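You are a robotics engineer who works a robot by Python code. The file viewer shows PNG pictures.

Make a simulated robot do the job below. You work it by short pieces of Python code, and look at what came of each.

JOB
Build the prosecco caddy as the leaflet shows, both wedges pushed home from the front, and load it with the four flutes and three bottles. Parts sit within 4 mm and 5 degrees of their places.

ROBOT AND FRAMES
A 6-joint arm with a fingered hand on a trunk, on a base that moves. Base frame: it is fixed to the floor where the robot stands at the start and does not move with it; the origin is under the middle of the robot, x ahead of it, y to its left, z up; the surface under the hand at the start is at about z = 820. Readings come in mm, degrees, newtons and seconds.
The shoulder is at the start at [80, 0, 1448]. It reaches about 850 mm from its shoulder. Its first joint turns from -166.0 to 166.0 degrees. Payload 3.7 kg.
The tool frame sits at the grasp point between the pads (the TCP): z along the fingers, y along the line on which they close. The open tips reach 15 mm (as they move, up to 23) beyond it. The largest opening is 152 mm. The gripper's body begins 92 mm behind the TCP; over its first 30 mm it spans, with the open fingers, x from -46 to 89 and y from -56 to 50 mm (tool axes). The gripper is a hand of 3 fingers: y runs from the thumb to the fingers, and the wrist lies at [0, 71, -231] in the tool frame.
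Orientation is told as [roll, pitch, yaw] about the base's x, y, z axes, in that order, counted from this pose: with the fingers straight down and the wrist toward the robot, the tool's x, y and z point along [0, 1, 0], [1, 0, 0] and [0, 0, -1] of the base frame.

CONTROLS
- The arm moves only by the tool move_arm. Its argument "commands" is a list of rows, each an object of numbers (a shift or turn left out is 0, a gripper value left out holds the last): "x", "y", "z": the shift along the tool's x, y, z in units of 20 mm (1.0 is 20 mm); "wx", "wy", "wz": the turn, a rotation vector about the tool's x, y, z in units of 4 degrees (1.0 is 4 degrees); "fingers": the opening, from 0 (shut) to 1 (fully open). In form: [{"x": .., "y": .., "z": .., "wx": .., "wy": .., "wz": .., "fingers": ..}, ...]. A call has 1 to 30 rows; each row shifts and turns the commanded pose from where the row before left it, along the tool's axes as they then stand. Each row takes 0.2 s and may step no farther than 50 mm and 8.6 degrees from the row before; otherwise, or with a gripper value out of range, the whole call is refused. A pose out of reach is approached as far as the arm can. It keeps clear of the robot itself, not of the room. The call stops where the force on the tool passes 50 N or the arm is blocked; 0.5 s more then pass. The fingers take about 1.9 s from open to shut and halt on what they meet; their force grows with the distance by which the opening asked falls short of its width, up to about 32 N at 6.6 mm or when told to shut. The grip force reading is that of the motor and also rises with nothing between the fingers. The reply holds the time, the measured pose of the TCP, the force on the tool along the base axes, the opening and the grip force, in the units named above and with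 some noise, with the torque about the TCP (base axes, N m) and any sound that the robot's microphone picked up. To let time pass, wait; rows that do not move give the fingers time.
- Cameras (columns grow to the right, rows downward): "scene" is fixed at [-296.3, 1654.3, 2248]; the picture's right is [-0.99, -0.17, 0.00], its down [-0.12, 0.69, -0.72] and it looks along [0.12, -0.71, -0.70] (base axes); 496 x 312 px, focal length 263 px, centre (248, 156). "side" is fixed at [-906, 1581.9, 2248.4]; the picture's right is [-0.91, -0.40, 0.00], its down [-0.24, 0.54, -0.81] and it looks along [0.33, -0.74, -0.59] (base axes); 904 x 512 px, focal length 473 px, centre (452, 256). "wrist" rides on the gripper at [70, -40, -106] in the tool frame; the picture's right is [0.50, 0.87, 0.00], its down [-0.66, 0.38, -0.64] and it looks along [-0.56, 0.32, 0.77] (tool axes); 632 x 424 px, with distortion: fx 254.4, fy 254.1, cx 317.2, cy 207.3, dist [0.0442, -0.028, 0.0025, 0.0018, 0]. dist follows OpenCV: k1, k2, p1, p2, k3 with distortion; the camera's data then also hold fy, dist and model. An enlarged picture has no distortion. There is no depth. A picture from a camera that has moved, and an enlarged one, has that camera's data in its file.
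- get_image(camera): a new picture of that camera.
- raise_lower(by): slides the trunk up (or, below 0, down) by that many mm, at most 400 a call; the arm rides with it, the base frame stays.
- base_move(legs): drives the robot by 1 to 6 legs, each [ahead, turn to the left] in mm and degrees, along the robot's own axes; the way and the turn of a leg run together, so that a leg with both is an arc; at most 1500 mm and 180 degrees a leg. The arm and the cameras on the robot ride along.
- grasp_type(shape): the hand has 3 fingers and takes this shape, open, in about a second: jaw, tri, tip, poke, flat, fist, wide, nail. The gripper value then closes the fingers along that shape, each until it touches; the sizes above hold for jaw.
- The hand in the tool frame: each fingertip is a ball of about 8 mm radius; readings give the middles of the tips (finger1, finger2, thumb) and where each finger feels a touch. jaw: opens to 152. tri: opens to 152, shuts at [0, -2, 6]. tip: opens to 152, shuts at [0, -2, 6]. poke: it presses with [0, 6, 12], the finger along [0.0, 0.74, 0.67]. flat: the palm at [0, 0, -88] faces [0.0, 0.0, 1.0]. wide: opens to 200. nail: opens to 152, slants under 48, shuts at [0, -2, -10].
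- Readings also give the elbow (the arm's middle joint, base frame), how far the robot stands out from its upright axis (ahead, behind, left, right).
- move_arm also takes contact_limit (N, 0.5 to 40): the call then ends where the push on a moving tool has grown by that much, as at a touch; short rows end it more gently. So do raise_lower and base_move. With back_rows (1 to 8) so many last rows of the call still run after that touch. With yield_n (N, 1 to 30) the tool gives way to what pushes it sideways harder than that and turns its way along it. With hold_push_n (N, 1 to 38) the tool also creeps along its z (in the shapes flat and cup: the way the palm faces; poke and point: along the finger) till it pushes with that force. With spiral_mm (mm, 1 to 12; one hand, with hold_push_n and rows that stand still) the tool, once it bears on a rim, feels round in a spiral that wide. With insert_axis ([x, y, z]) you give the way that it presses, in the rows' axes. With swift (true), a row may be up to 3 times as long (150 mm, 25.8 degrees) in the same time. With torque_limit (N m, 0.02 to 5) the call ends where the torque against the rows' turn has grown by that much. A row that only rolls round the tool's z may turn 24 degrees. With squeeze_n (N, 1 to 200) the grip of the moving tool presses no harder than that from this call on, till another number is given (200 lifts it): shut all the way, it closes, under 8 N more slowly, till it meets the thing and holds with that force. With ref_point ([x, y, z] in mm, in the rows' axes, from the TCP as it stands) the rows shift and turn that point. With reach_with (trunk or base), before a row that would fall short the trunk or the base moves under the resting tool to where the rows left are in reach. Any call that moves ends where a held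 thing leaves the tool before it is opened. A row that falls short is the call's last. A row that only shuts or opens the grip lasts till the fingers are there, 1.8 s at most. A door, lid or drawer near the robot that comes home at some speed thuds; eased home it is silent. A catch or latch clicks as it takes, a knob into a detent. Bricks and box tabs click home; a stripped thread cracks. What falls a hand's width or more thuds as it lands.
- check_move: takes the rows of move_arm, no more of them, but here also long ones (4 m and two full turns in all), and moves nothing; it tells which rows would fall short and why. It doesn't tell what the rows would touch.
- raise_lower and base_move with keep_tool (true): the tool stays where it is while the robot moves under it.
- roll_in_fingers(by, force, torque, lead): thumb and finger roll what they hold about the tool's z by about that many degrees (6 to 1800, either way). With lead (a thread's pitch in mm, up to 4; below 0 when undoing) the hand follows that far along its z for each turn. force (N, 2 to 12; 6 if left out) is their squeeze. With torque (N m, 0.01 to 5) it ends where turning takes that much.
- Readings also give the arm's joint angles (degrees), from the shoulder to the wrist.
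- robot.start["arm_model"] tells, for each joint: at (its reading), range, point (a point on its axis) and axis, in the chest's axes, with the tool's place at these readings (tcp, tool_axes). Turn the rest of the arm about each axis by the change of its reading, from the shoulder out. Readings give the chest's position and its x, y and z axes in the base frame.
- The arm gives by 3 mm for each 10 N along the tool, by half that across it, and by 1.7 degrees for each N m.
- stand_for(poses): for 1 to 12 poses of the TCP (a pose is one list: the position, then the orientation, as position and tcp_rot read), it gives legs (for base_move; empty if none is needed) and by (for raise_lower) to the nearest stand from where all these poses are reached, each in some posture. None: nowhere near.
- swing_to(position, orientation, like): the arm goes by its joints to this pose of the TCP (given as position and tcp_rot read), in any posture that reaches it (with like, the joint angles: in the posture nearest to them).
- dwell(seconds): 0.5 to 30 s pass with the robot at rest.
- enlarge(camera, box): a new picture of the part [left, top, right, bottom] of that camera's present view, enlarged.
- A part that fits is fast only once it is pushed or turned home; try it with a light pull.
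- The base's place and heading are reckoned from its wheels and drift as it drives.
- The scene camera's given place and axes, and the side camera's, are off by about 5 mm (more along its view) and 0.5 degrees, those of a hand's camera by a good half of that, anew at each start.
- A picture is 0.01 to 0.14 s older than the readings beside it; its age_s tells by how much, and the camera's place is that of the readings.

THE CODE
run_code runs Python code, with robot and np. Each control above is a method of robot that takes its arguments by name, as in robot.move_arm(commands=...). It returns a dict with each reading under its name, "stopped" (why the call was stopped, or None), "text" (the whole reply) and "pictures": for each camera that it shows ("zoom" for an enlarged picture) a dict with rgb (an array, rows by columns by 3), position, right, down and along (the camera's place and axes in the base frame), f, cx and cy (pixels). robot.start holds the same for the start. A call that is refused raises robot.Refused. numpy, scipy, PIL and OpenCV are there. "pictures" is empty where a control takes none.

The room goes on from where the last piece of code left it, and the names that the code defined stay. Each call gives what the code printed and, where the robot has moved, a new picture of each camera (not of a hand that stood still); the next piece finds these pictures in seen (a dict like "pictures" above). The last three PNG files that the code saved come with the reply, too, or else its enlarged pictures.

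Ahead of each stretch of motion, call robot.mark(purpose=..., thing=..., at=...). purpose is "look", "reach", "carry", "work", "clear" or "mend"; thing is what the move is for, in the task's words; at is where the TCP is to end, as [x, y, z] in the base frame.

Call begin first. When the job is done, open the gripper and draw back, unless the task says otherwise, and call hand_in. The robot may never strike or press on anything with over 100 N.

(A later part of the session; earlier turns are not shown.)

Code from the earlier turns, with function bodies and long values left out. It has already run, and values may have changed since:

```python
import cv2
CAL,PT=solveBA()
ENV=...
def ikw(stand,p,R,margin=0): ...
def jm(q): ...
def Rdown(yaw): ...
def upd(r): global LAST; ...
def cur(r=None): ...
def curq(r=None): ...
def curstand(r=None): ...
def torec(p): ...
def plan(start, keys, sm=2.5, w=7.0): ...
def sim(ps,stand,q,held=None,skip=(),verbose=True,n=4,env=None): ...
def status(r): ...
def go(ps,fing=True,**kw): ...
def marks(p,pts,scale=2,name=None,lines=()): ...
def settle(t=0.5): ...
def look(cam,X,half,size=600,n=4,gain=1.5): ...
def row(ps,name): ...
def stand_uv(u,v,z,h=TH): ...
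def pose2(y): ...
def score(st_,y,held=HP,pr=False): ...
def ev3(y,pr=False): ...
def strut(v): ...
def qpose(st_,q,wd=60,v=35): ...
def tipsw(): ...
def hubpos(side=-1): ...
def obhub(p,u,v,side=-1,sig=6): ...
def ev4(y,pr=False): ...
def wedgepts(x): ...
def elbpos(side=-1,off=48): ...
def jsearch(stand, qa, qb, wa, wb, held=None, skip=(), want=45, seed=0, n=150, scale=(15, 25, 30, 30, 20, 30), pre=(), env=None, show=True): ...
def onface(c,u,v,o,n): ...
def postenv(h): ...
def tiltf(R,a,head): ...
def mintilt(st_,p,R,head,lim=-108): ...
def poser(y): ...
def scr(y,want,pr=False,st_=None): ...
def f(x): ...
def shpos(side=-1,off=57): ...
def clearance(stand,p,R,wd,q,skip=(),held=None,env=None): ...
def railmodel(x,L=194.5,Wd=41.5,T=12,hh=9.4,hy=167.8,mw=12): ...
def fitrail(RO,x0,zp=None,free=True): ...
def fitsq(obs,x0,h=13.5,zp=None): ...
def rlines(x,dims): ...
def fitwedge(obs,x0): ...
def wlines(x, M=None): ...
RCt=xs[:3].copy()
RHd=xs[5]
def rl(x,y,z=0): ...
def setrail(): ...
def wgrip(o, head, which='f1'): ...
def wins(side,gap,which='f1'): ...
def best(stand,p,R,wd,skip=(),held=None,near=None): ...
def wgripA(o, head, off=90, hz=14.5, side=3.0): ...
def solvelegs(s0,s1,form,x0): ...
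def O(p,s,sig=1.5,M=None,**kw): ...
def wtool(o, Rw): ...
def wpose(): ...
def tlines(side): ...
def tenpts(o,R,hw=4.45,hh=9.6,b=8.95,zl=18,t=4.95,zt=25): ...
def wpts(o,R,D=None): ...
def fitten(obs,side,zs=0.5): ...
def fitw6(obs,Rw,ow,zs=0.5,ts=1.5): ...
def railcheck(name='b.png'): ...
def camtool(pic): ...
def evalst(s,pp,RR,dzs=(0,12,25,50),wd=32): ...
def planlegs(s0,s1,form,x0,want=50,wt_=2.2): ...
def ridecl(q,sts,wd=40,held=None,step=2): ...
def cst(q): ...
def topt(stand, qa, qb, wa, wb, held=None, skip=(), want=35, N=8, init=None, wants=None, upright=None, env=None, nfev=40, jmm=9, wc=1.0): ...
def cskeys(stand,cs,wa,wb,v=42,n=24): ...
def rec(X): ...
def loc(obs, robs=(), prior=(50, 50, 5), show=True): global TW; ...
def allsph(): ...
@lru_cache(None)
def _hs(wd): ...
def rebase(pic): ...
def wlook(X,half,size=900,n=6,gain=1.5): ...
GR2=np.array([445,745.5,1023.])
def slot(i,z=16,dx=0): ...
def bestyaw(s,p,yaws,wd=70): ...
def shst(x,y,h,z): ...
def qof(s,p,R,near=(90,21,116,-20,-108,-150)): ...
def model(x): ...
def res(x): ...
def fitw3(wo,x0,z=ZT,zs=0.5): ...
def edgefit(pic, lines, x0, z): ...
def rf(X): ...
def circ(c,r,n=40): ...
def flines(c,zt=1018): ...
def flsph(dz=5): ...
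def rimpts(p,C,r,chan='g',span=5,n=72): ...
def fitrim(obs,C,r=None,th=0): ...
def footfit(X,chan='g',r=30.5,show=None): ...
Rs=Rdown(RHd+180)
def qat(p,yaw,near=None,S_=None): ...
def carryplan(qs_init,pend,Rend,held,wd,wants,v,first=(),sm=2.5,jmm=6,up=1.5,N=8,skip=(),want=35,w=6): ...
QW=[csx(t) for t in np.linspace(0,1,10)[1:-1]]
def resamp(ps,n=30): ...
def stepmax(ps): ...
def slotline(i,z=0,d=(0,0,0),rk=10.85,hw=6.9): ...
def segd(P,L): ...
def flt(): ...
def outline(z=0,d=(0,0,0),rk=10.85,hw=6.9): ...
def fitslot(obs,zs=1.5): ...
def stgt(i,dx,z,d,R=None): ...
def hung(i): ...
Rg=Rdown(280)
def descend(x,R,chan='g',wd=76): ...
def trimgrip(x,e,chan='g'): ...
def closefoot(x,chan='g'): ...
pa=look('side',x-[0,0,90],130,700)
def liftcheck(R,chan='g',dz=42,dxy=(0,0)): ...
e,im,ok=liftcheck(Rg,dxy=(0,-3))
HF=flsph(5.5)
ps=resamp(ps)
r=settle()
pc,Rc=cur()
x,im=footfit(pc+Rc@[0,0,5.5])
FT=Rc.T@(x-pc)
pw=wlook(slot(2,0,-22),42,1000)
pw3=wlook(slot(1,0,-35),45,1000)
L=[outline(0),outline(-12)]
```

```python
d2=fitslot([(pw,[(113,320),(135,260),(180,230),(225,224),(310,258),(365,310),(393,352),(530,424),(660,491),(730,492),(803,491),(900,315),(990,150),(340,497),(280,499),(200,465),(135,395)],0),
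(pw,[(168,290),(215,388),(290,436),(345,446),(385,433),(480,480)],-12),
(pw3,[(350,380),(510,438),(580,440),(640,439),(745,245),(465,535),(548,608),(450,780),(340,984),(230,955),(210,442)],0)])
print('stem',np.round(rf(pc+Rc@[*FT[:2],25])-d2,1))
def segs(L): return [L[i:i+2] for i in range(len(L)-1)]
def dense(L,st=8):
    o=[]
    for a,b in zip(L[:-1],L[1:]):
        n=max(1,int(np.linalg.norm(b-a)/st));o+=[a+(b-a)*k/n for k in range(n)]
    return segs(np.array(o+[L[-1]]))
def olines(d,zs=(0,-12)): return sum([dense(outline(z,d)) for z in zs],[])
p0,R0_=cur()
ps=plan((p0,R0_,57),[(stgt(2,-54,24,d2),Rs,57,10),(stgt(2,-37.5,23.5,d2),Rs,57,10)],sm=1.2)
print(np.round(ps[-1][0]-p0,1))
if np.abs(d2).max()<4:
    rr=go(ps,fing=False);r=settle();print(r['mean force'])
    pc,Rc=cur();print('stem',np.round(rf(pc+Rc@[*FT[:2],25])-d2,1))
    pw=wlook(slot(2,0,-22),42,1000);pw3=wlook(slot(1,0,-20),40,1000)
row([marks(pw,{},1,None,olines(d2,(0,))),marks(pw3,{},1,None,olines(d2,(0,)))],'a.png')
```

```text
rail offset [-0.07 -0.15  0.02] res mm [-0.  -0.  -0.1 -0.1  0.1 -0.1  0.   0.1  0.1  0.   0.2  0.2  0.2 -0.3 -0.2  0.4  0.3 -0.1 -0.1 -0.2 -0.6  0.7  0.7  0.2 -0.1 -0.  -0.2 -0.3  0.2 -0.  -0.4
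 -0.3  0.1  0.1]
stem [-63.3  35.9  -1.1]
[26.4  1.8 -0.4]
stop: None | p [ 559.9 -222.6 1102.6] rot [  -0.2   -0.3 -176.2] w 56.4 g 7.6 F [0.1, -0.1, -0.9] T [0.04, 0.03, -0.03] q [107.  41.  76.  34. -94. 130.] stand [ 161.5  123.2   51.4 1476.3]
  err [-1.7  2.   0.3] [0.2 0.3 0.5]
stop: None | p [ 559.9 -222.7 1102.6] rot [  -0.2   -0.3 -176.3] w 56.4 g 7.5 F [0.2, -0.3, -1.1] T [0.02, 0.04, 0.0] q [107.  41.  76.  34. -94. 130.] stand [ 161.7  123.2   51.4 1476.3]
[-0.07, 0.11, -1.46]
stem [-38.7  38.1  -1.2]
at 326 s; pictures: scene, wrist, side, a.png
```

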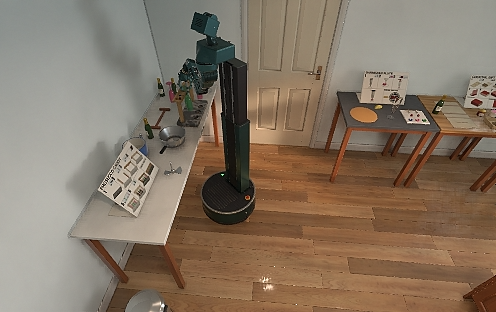

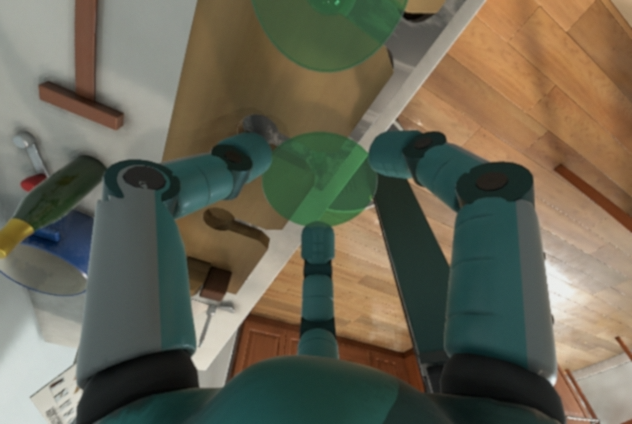

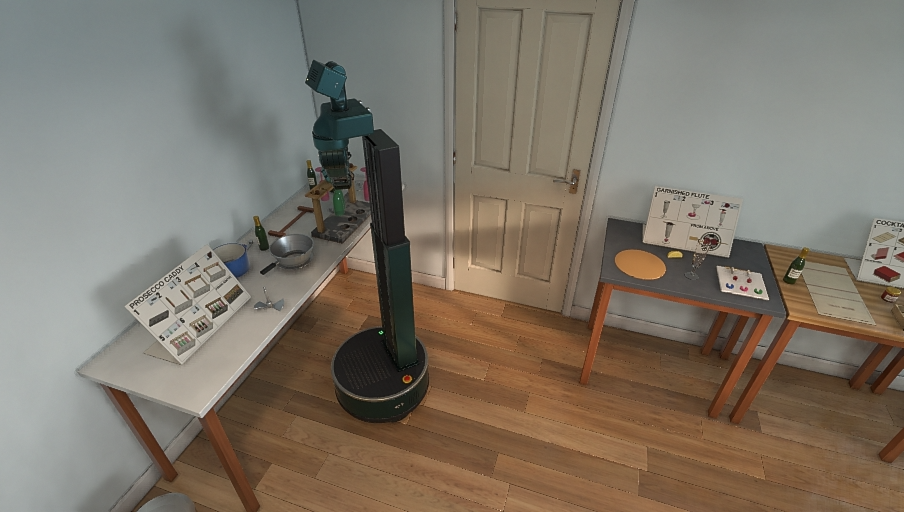

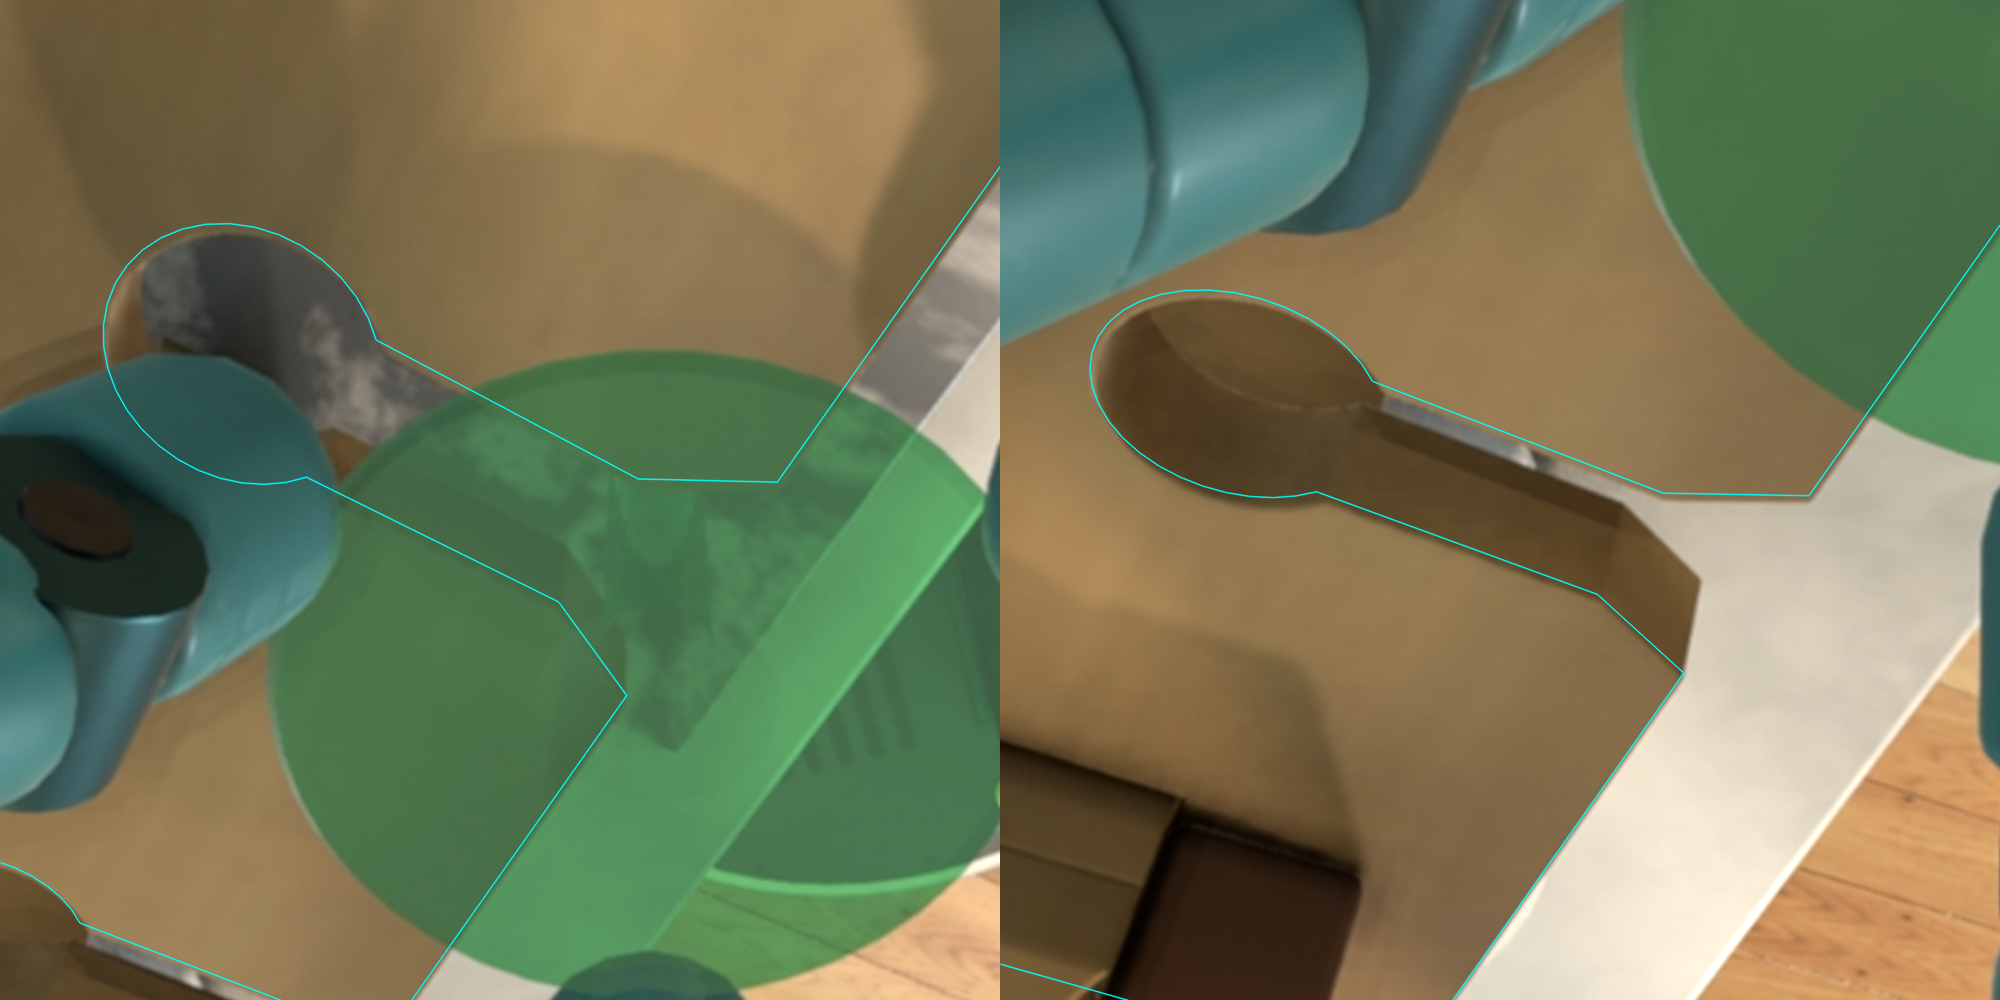

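```python
d2b=fitslot([(pw,[(110,335),(140,262),(230,233),(320,268),(380,350),(450,388),(640,487),(780,489),(860,385),(995,182),(628,700),(455,945)],0),
(pw3,[(96,375),(130,318),(205,298),(320,328),(382,392),(520,445),(665,501),(810,501),(870,420),(325,500),(260,505),(150,460),(600,602),(685,678),(460,995)],0)])
print('stem',np.round(rf(pc+Rc@[*FT[:2],25])-d2b,1))
p0,R0_=cur()
ps=plan((p0,R0_,57),[(stgt(2,-32,23.5,d2b),Rs,57,5),(stgt(2,-0.6,22,d2b),Rs,57,6)],sm=1.0)
rr=go(ps,fing=False,contact_limit=3);r=settle();print(r['mean force'])
pc,Rc=cur();print('stem',np.round(rf(pc+Rc@[*FT[:2],25])-d2b,1))
x,im=footfit(pc+Rc@FT)
pw=wlook(slot(2,0,-8),42,1000);pw3=wlook(slot(1,0,-20),40,1000)
row([marks(pw,{},1,None,olines(d2b,(0,))+flt()),marks(pw3,{},1,None,olines(d2b,(0,)))],'a.png')
```

```text
rail offset [-0.57  0.47  0.  ] res mm [ 0.2 -0.2 -0.1  0.1 -0.   0.1 -0.   0.   0.5 -0.1  0.1 -0.1  0.1  0.1 -0.  -0.3  0.1  0.1  0.2 -0.2  0.   0.  -0.2  0.4 -0.1 -0.  -0.2]
stem [-38.2  37.4  -1.2]
stop: None | p [ 599.  -223.2 1098. ] rot [   0.2    0.1 -176.9] w 56.4 g 7.8 F [-0.3, -0.2, -0.4] T [-0.02, 0.0, 0.01] q [104.  45.  68.  32. -88. 130.] stand [ 161.6  123.2   51.4 1476.3]
  err [ 1.1 -1.3 -2.8] [-0.2 -0.1 -0.2]
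stop: None | p [ 598.8 -223.2 1097.8] rot [   0.2    0.1 -176.9] w 56.4 g 7.1 F [0.2, -0.5, -0.5] T [-0.02, -0.03, 0.01] q [104.  45.  69.  32. -88. 130.] stand [ 161.7  123.2   51.4 1476.3]
[0.01, -0.19, -1.15]
stem [ 0.8 34.5 -6. ]
foot [ 598.9 -223.5 1092.6] e 0.08 53 in tool [ 0.3 -0.1  5.2] minus tcp [ 0.1 -0.3 -5.2]
at 328 s; pictures: scene, wrist, side, a.png
```

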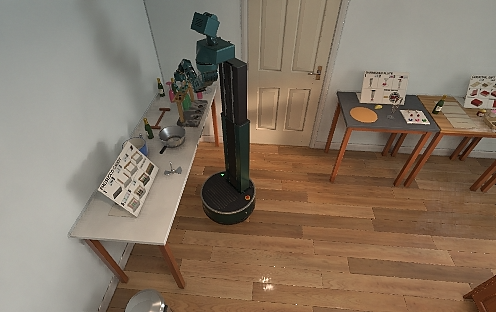

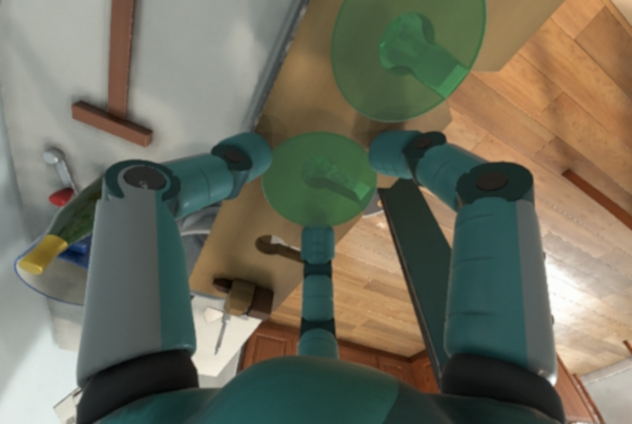

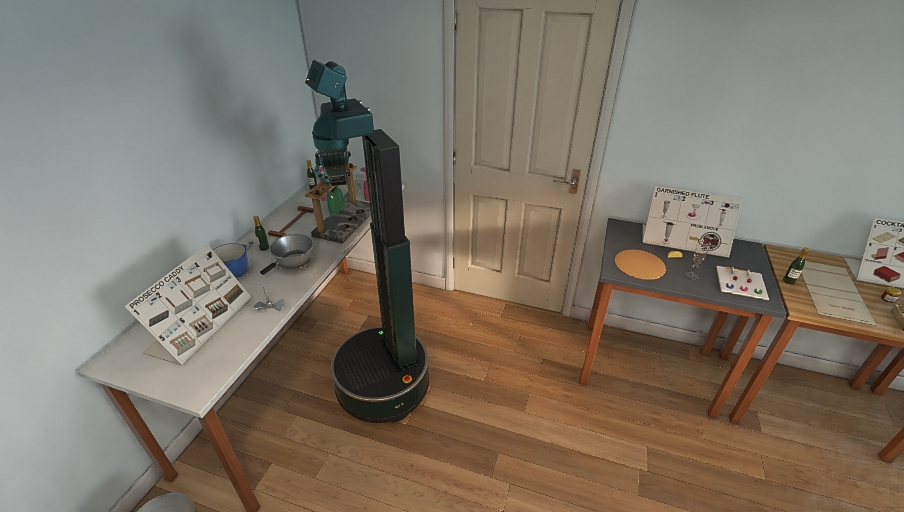

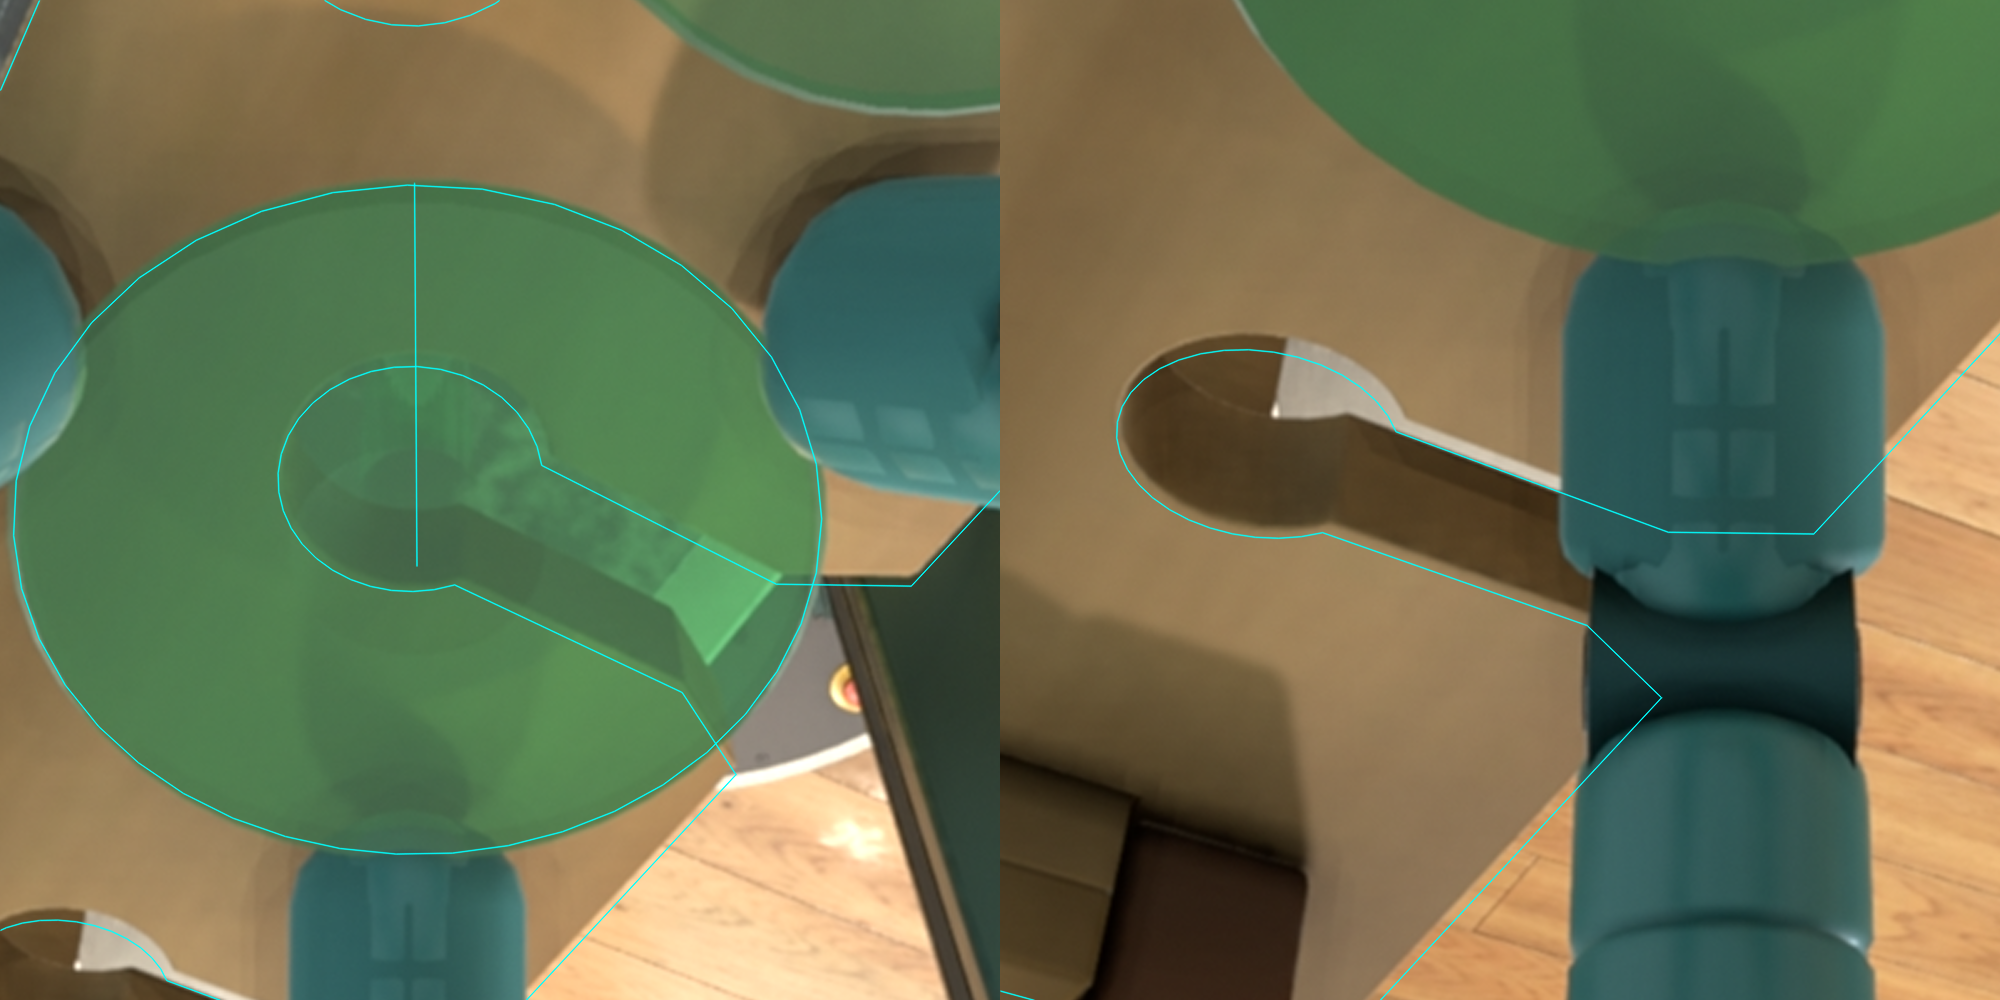

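```python
pw4=wlook(slot(3,0,-20),40,1000)
d2c=fitslot([(pw,[(278,465),(400,354),(480,368),(530,405),(548,455),(700,534),(782,574),(850,575),(912,577),(975,510),(735,765),(660,845),(455,574),(560,623),(682,680)],0),
(pw3,[(120,415),(165,352),(250,334),(340,352),(405,418),(560,479),(335,523),(260,526),(165,487),(585,612),(370,995),(570,780),(890,440),(995,325)],0)])
print('stem',np.round(rf(pc+Rc@[*FT[:2],25])-d2c,1))
p0,R0_=cur()
ps=plan((p0,R0_,57),[(stgt(2,0.0,16.3,d2c),Rs,57,2.5)],sm=0.5);print(np.round(ps[-1][0]-p0,1))
rr=go(ps,fing=False,contact_limit=2.5);r=settle();print(r['mean force'])
pc,Rc=cur();print('stem',np.round(rf(pc+Rc@[*FT[:2],25])-d2c,1))
pw=wlook(slot(2,0,-8),42,1000);pa=look('scene',slot(2,0,-5),55,1000)
row([marks(pw,{},1,None,olines(d2c,(0,))+flt()),marks(pa,{},1,None,[outline(0)])],'a.png')
```

```text
rail offset [-0.4  -0.09 -0.95] res mm [-0.2 -0.1 -0.2 -0.5 -0.1  0.1  0.2  0.2  0.3  0.3 -0.  -0.1 -0.1 -0.1  0.   0.  -0.1 -0.1 -0.6 -0.2  0.2 -0.1 -0.3  0.3 -0.2 -0.5 -0.4  0.1 -0. ]
stem [ 0.6 35.1 -5. ]
[-0.1  0.8 -3.7]
stop: None | p [ 597.8 -223.6 1095.8] rot [   0.1    0.3 -176.3] w 56.4 g 7.3 F [0.0, -0.8, -0.8] T [0.01, -0.01, 0.03] q [104.  44.  68.  32. -88. 130.] stand [ 161.7  123.2   51.4 1476.3]
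  err [-0.9 -1.1  1.7] [-0.1 -0.3  0.4]
stop: None | p [ 597.9 -223.6 1096. ] rot [   0.1    0.3 -176.3] w 56.9 g 7.5 F [0.6, 0.3, -1.4] T [0.0, 0.0, 0.02] q [104.  44.  68.  32. -88. 130.] stand [ 161.7  123.3   51.4 1476.3]
[0.13, 0.05, -0.76]
stem [-0.2 34.9 -6.8]
at 330 s; pictures: scene, wrist, side, a.png
```

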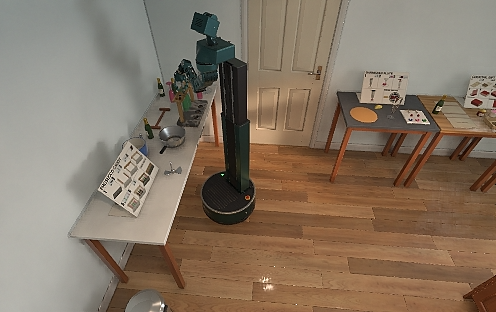

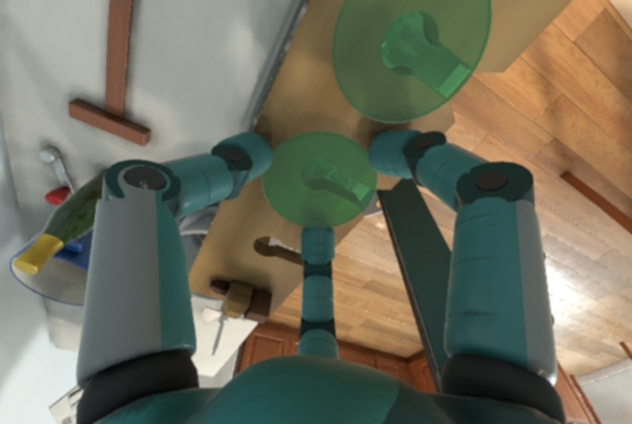

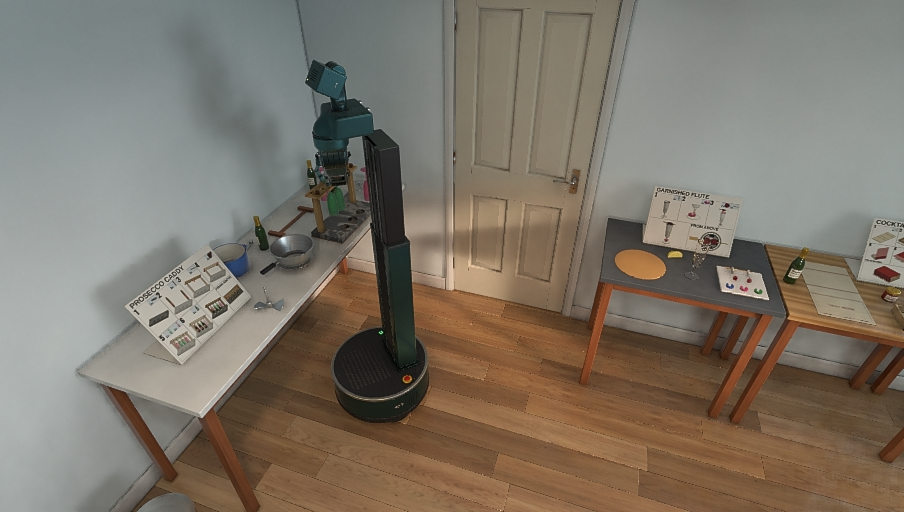

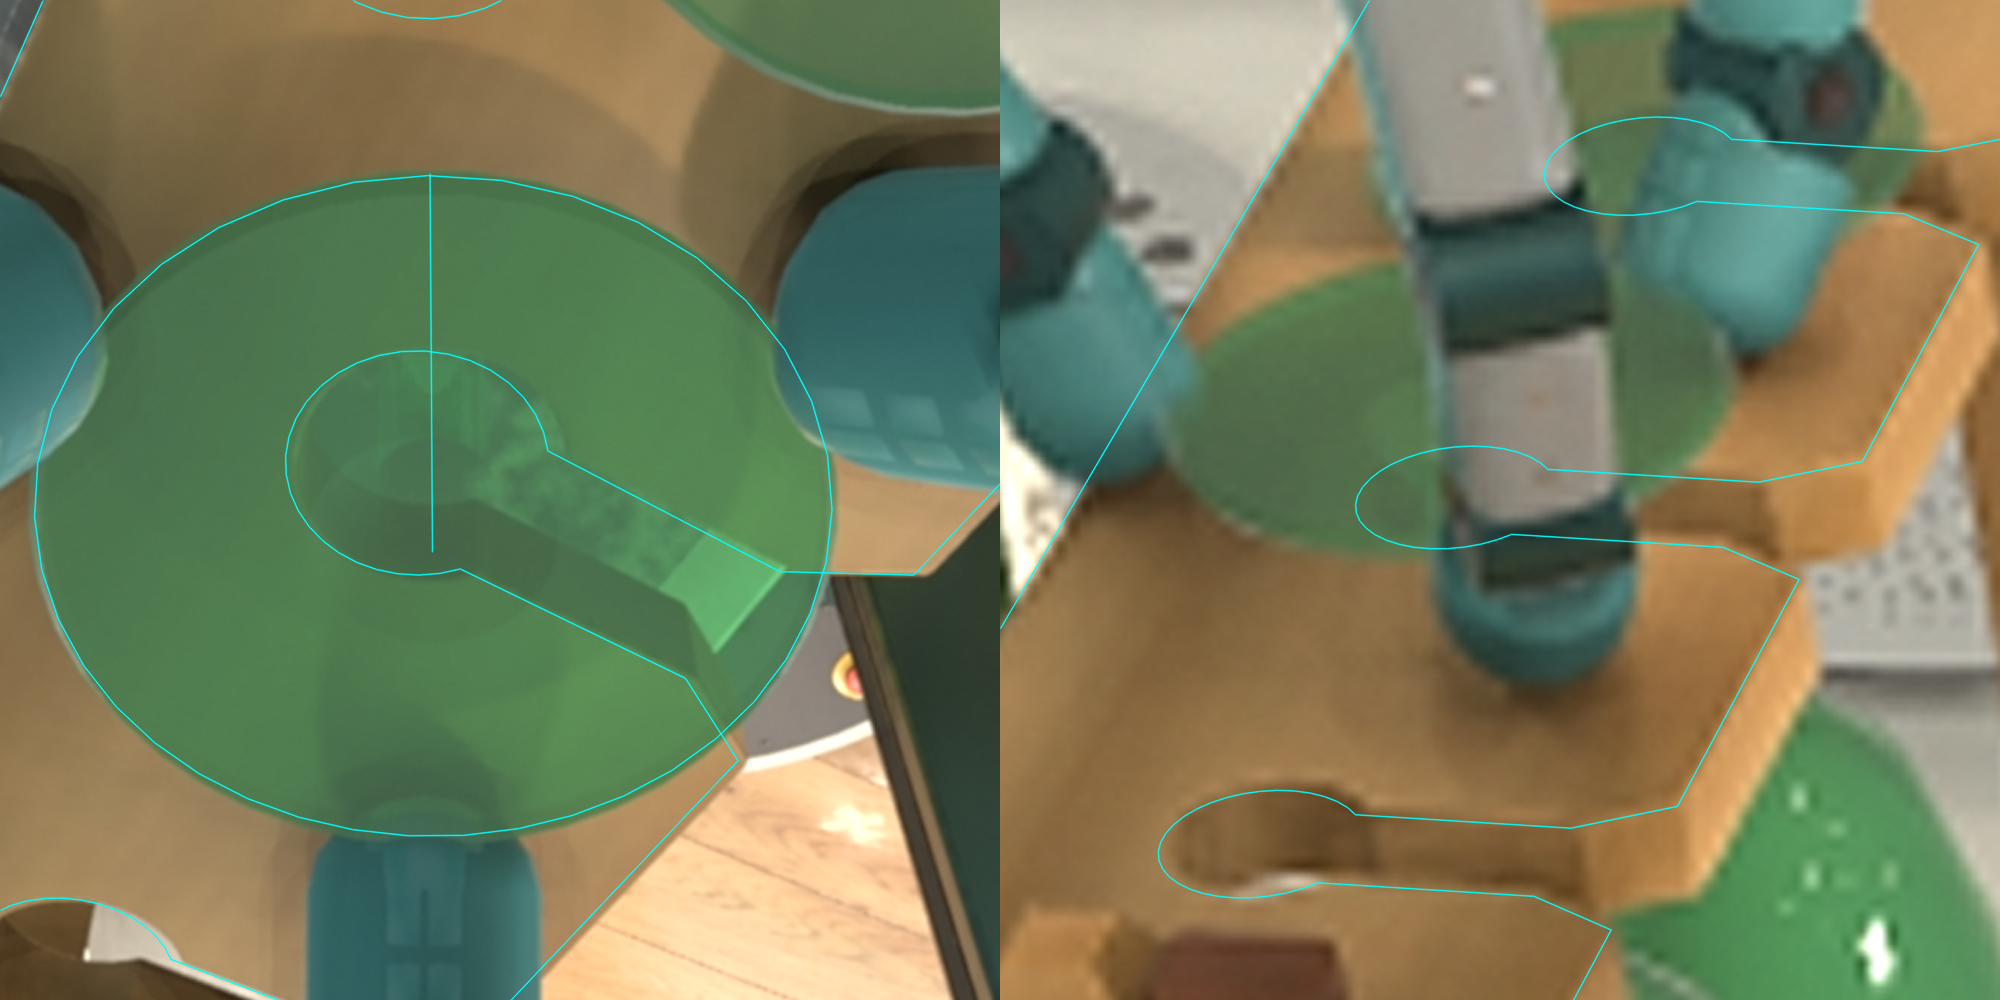

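```python
def release(i,chan='g',d=(0,0,0),w=70):
    robot.mark(purpose='clear',thing=('green' if chan=='g' else 'pink')+' flute',at=torec(slot(i,50)))
    r=upd(robot.move_arm(commands=[{'fingers':63/152},{'fingers':67/152},{'z':-0.1,'fingers':w/152}]));status(r);print([l for l in r['text'].split('\n') if 'sound' in l.lower() or 'heard' in l.lower()])
    r=settle();print(r['mean force'],r.get('touch'))
    x,im=footfit(slot(i,3),chan);print('foot in rail',np.round(rf(x)-d,1))
    pa=look('side',slot(i,-90,0),130,700);pb=look('scene',slot(i,-90,0),130,700)
    Lf=flines(slot(i,0),RCt[2]+3)
    row([cv2.resize(im,(600,600))[:,:],cv2.resize(marks(pa,{},1,None,Lf),(600,600)),cv2.resize(marks(pb,{},1,None,Lf),(600,600))],'a.png')
release(2,'g',d2c);ENV['hung2']=hung(2)
```

```text
stop: None | p [ 598.5 -222.5 1096.7] rot [   0.1    0.3 -176.3] w 69.3 g 0.1 F [0.0, 0.4, -0.7] T [-0.03, 0.0, -0.02] q [104.  45.  68.  32. -88. 130.] stand [ 161.6  123.3   51.4 1476.3]
[]
stop: None | p [ 598.5 -222.1 1097. ] rot [   0.1    0.3 -176.3] w 69.6 g 0.0 F [0.8, 0.7, -0.5] T [0.01, 0.0, 0.01] q [104.  45.  69.  32. -88. 130.] stand [ 161.5  123.3   51.4 1476.3]
[-0.01, -0.07, -0.15] None
foot [ 598.  -222.8 1080.7] e 0.09 71 in tool [ 0.6  0.7 16.3] minus tcp [ -0.5  -0.7 -16.3]
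foot in rail [-0.2 35.8  2.9]
at 332 s; pictures: scene, wrist, side, a.png
```

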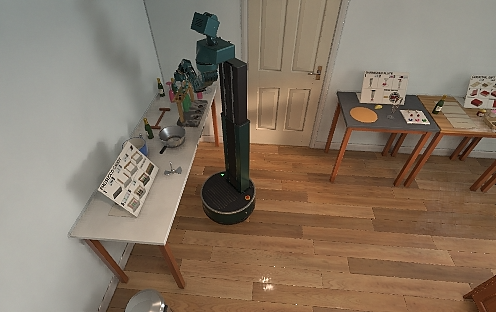

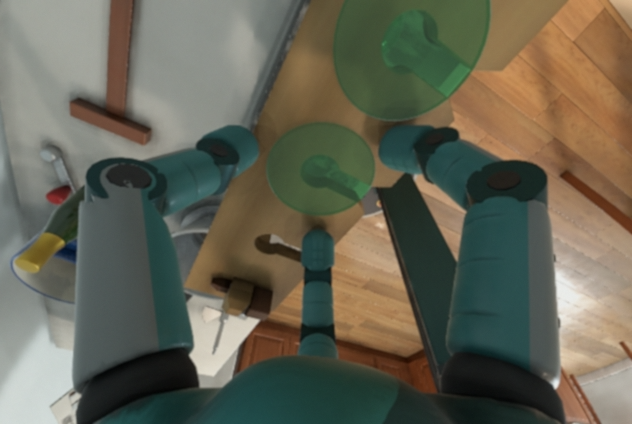

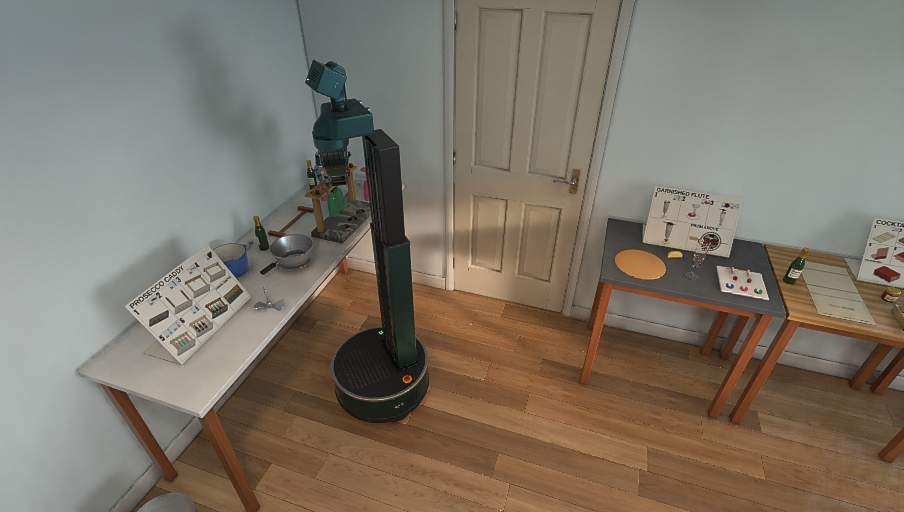

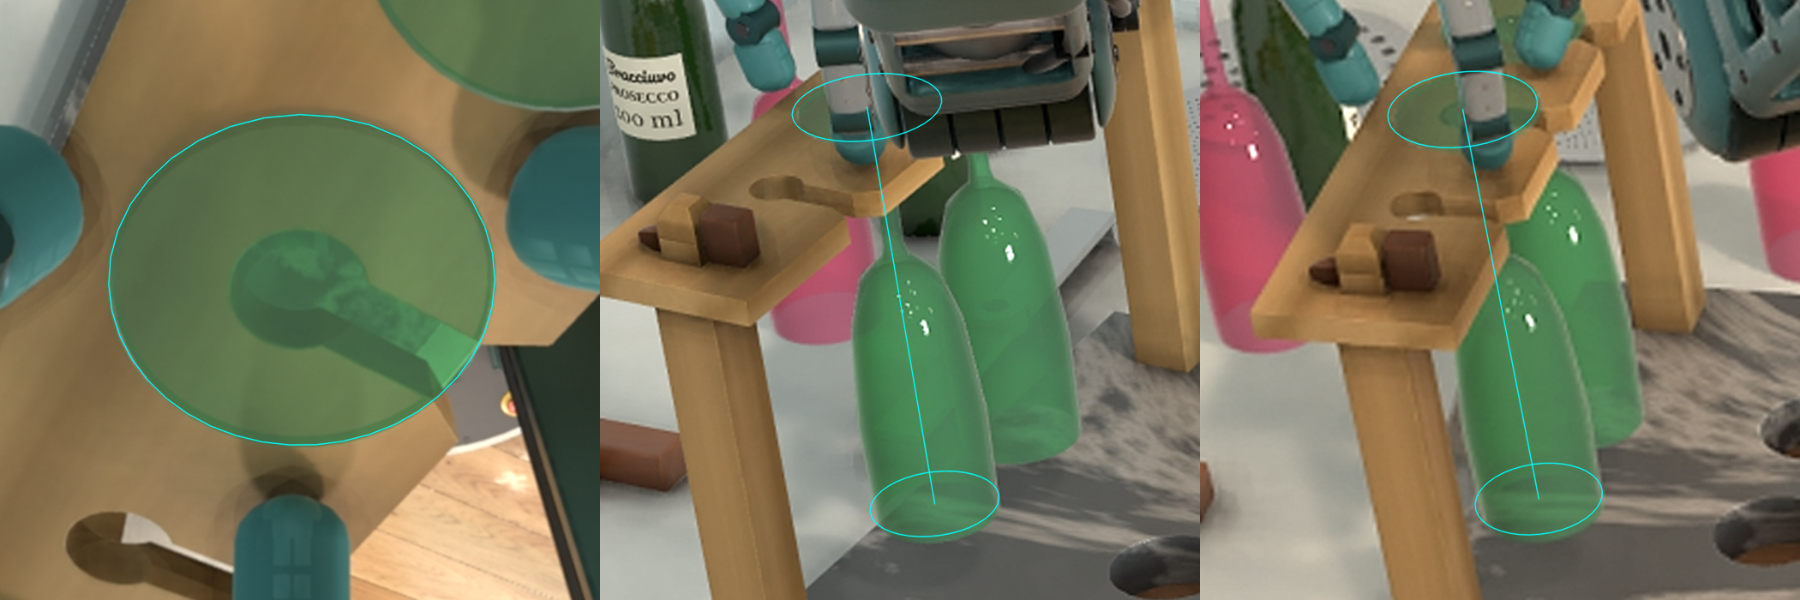

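```python
S0=shst(0,0,0,1476.3);print(S0)
for z in (1000,1025,1050,1075,1100,1130):
    o=[]
    for rel in (180+15,180+30,180+45,180+60,180+80):
        rs=[r_ for r_ in range(150,720,10) if any(jm(q)>=5 and q[2]>25 and abs(q[4])>22 for q in ikw(S0,np.array([r_,0,z]),Rdown(rel)))]
        o.append((rel-180,rs[0],rs[-1]) if rs else None)
    print(z,o)
X=np.array([780,-500,930.])
pa=look('side',X,260,1000,4);pb=look('scene',X,260,1000,4)
PK1=np.array([821,-433,1019.]);PK2=np.array([576,-537.5,1019.]);BA=np.array([801,124,1009.5]);BB=np.array([967,-515,1009.5]);BC=np.array([837.4,-543,1009.5])
def blines(c,zt=1009.5): return [circ([c[0],c[1],zt],13),circ([c[0],c[1],zt-187.2],26.5),[[c[0],c[1],zt],[c[0],c[1],zt-187]]]
L=flines(PK1)+flines(PK2)+blines(BB)+blines(BC)
row([marks(pa,{},1,None,L),marks(pb,{},1,None,L)],'a.png')
```

```text
(np.float64(-80.0), np.float64(0.0), 0, 1476.3)
1000 [(15, 190, 610), (30, 180, 610), (45, 160, 590), (60, 150, 580), (80, 360, 550)]
1025 [(15, 230, 630), (30, 220, 620), (45, 210, 610), (60, 190, 590), (80, 410, 570)]
1050 [(15, 260, 630), (30, 250, 630), (45, 240, 610), (60, 310, 600), (80, 450, 570)]
1075 [(15, 290, 640), (30, 280, 630), (45, 260, 620), (60, 380, 610), (80, 480, 580)]
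1100 [(15, 460, 650), (30, 290, 640), (45, 350, 630), (60, 420, 610), (80, 500, 590)]
1130 [(15, 510, 660), (30, 380, 650), (45, 410, 640), (60, 460, 620), (80, 530, 600)]
at 332 s; pictures: a.png
```

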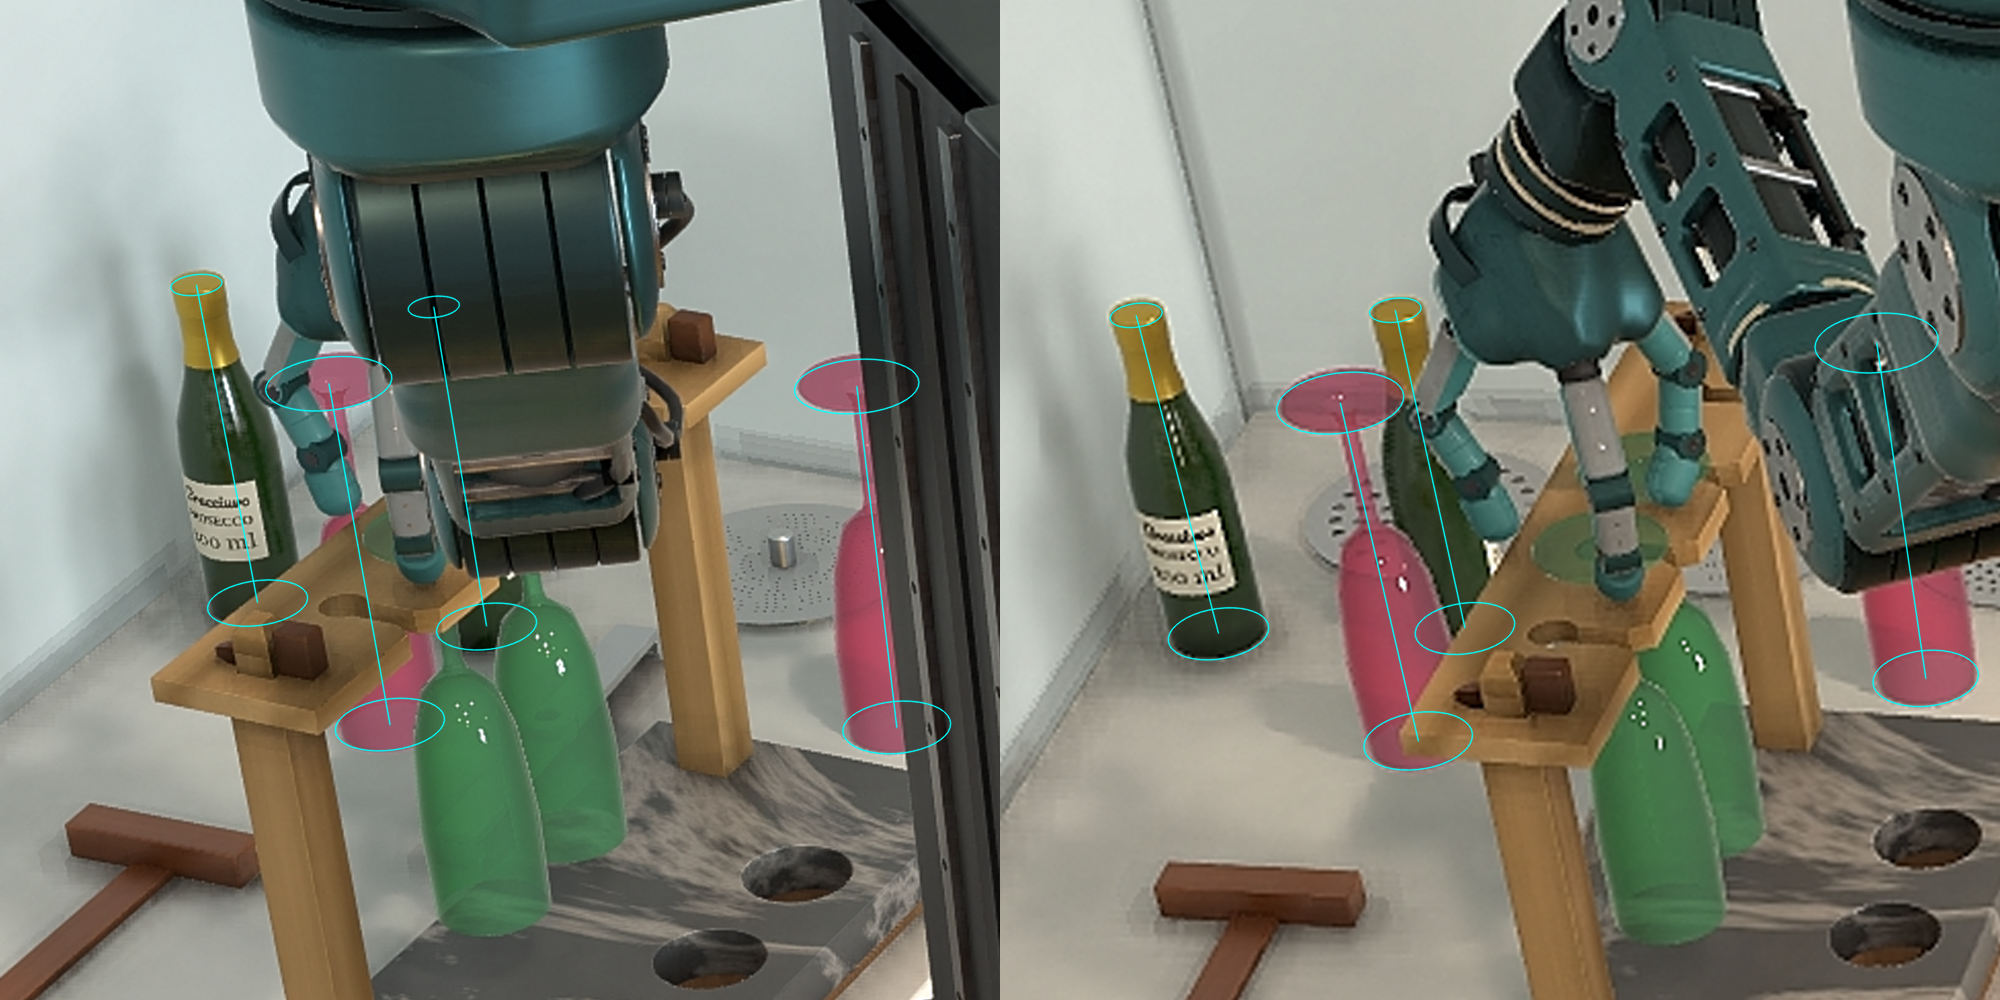

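```python
import time
from scipy.interpolate import RegularGridInterpolator as RGI
t0=time.time()
rsg=np.arange(140,701,20.);zsg=np.array([1000,1025,1050,1075,1102,1130,1160.]);relg=np.arange(-100,101,5.)
def mg(q): return min(jm(q),(q[2]-18)*0.8,abs(q[4])-15)
LUT=np.full((len(rsg),len(zsg),len(relg)),-10.)
for i,r_ in enumerate(rsg):
    for j,z in enumerate(zsg):
        for k,rel in enumerate(relg):
            s=[q for q in ikw(S0,np.array([r_,0,z]),Rdown(180+rel)) if abs(q[0])<60 and abs(q[3])<100]
            if s: LUT[i,j,k]=max(mg(q) for q in s)
print(time.time()-t0)
LI=RGI((rsg,zsg,relg),LUT,bounds_error=False,fill_value=-10)
gx,gy=np.meshgrid(np.arange(100,421,10.),np.arange(-620,261,10.),indexing='ij')
def pm(p,yaws,br):
    r_=np.hypot(p[0]-gx,p[1]-gy);h=np.degrees(np.arctan2(p[1]-gy,p[0]-gx));o=np.full(gx.shape,-10.)
    if yaws is None: rels=[np.full(gx.shape,br*a) for a in (15,20,25,30,35,40,50)]
    else: rels=[(y-180-h+180)%360-180 for y in yaws]
    for rel in rels: o=np.maximum(o,np.where(rel*br>0,LI(np.stack([r_,np.full(gx.shape,p[2]),rel],-1)),-10))
    return o
def task(free,fixed,yawsets,br):
    a=np.min([pm(p,None,br) for p in free],0)
    b=np.max([np.min([pm(p,[y],br) for p in fixed],0) for y in yawsets],0) if fixed else a
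    return np.minimum(a,b)
Y1=[RHd+a+120*k for a in (187,233) for k in range(3)];Y4=[RHd+a+120*k for a in (173,247) for k in range(3)];YW=[RHd+120,RHd+240]
psR=rl(-75,-215,21);psRb=rl(-110,-240,-33);psL=rl(-85,200,25)
W={k:np.array([*PT[k][:2],0]) for k in ('wL','wM','wR')}
TK={}
for br in (1,-1):
    TK['p2-s1',br]=task([PK2+[0,0,6],psR],[slot(1,23,-62),slot(1,20)],Y1,br)
    TK['p1-s4',br]=task([PK1+[0,0,6],psR],[slot(4,23,-62),slot(4,20)],Y4,br)
    TK['C-wR',br]=task([BC-[0,0,9],psRb],[W['wR']+[0,0,1045],W['wR']+[0,0,1003]],YW,br)
    TK['wM',br]=task([psRb],[W['wM']+[0,0,1045],W['wM']+[0,0,1003]],YW,br)
    TK['A-wL',br]=task([BA-[0,0,9],psL],[W['wL']+[0,0,1045],W['wL']+[0,0,1003]],YW,br)
ims=[]
for (nm,br),v in TK.items():
    im=cv2.applyColorMap(np.clip(v.T[::-1]*12,0,255).astype(np.uint8),cv2.COLORMAP_VIRIDIS)[...,::-1];im=cv2.resize(np.ascontiguousarray(im),None,fx=6,fy=6,interpolation=cv2.INTER_NEAREST)
    for y in range(-600,261,100): cv2.line(im,(0,int((260-y)*.6+3)),(198,int((260-y)*.6+3)),(150,150,150),1);cv2.putText(im,str(y),(0,int((260-y)*.6)),0,.35,(255,255,255),1)
    for x_ in (200,300,400): cv2.line(im,(int((x_-100)*.6+3),0),(int((x_-100)*.6+3),534),(150,150,150),1)
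    cv2.putText(im,f'{nm} {br}',(40,14),0,.5,(255,255,255),1);ims.append(im)
    i=np.unravel_index(v.argmax(),v.shape);print(nm,br,round(v.max(),1),gx[i],gy[i])
row(ims,'a.png')
```

```text
4.69406533241272
p2-s1 1 18.3 100.0 -330.0
p1-s4 1 9.8 230.0 -620.0
C-wR 1 12.4 230.0 -570.0
wM 1 23.1 100.0 -430.0
A-wL 1 9.6 380.0 260.0
p2-s1 -1 17.2 100.0 -540.0
p1-s4 -1 9.9 230.0 -620.0
C-wR -1 7.8 270.0 -320.0
wM -1 25.1 100.0 -100.0
A-wL -1 8.7 200.0 70.0
at 332 s; pictures: a.png
```

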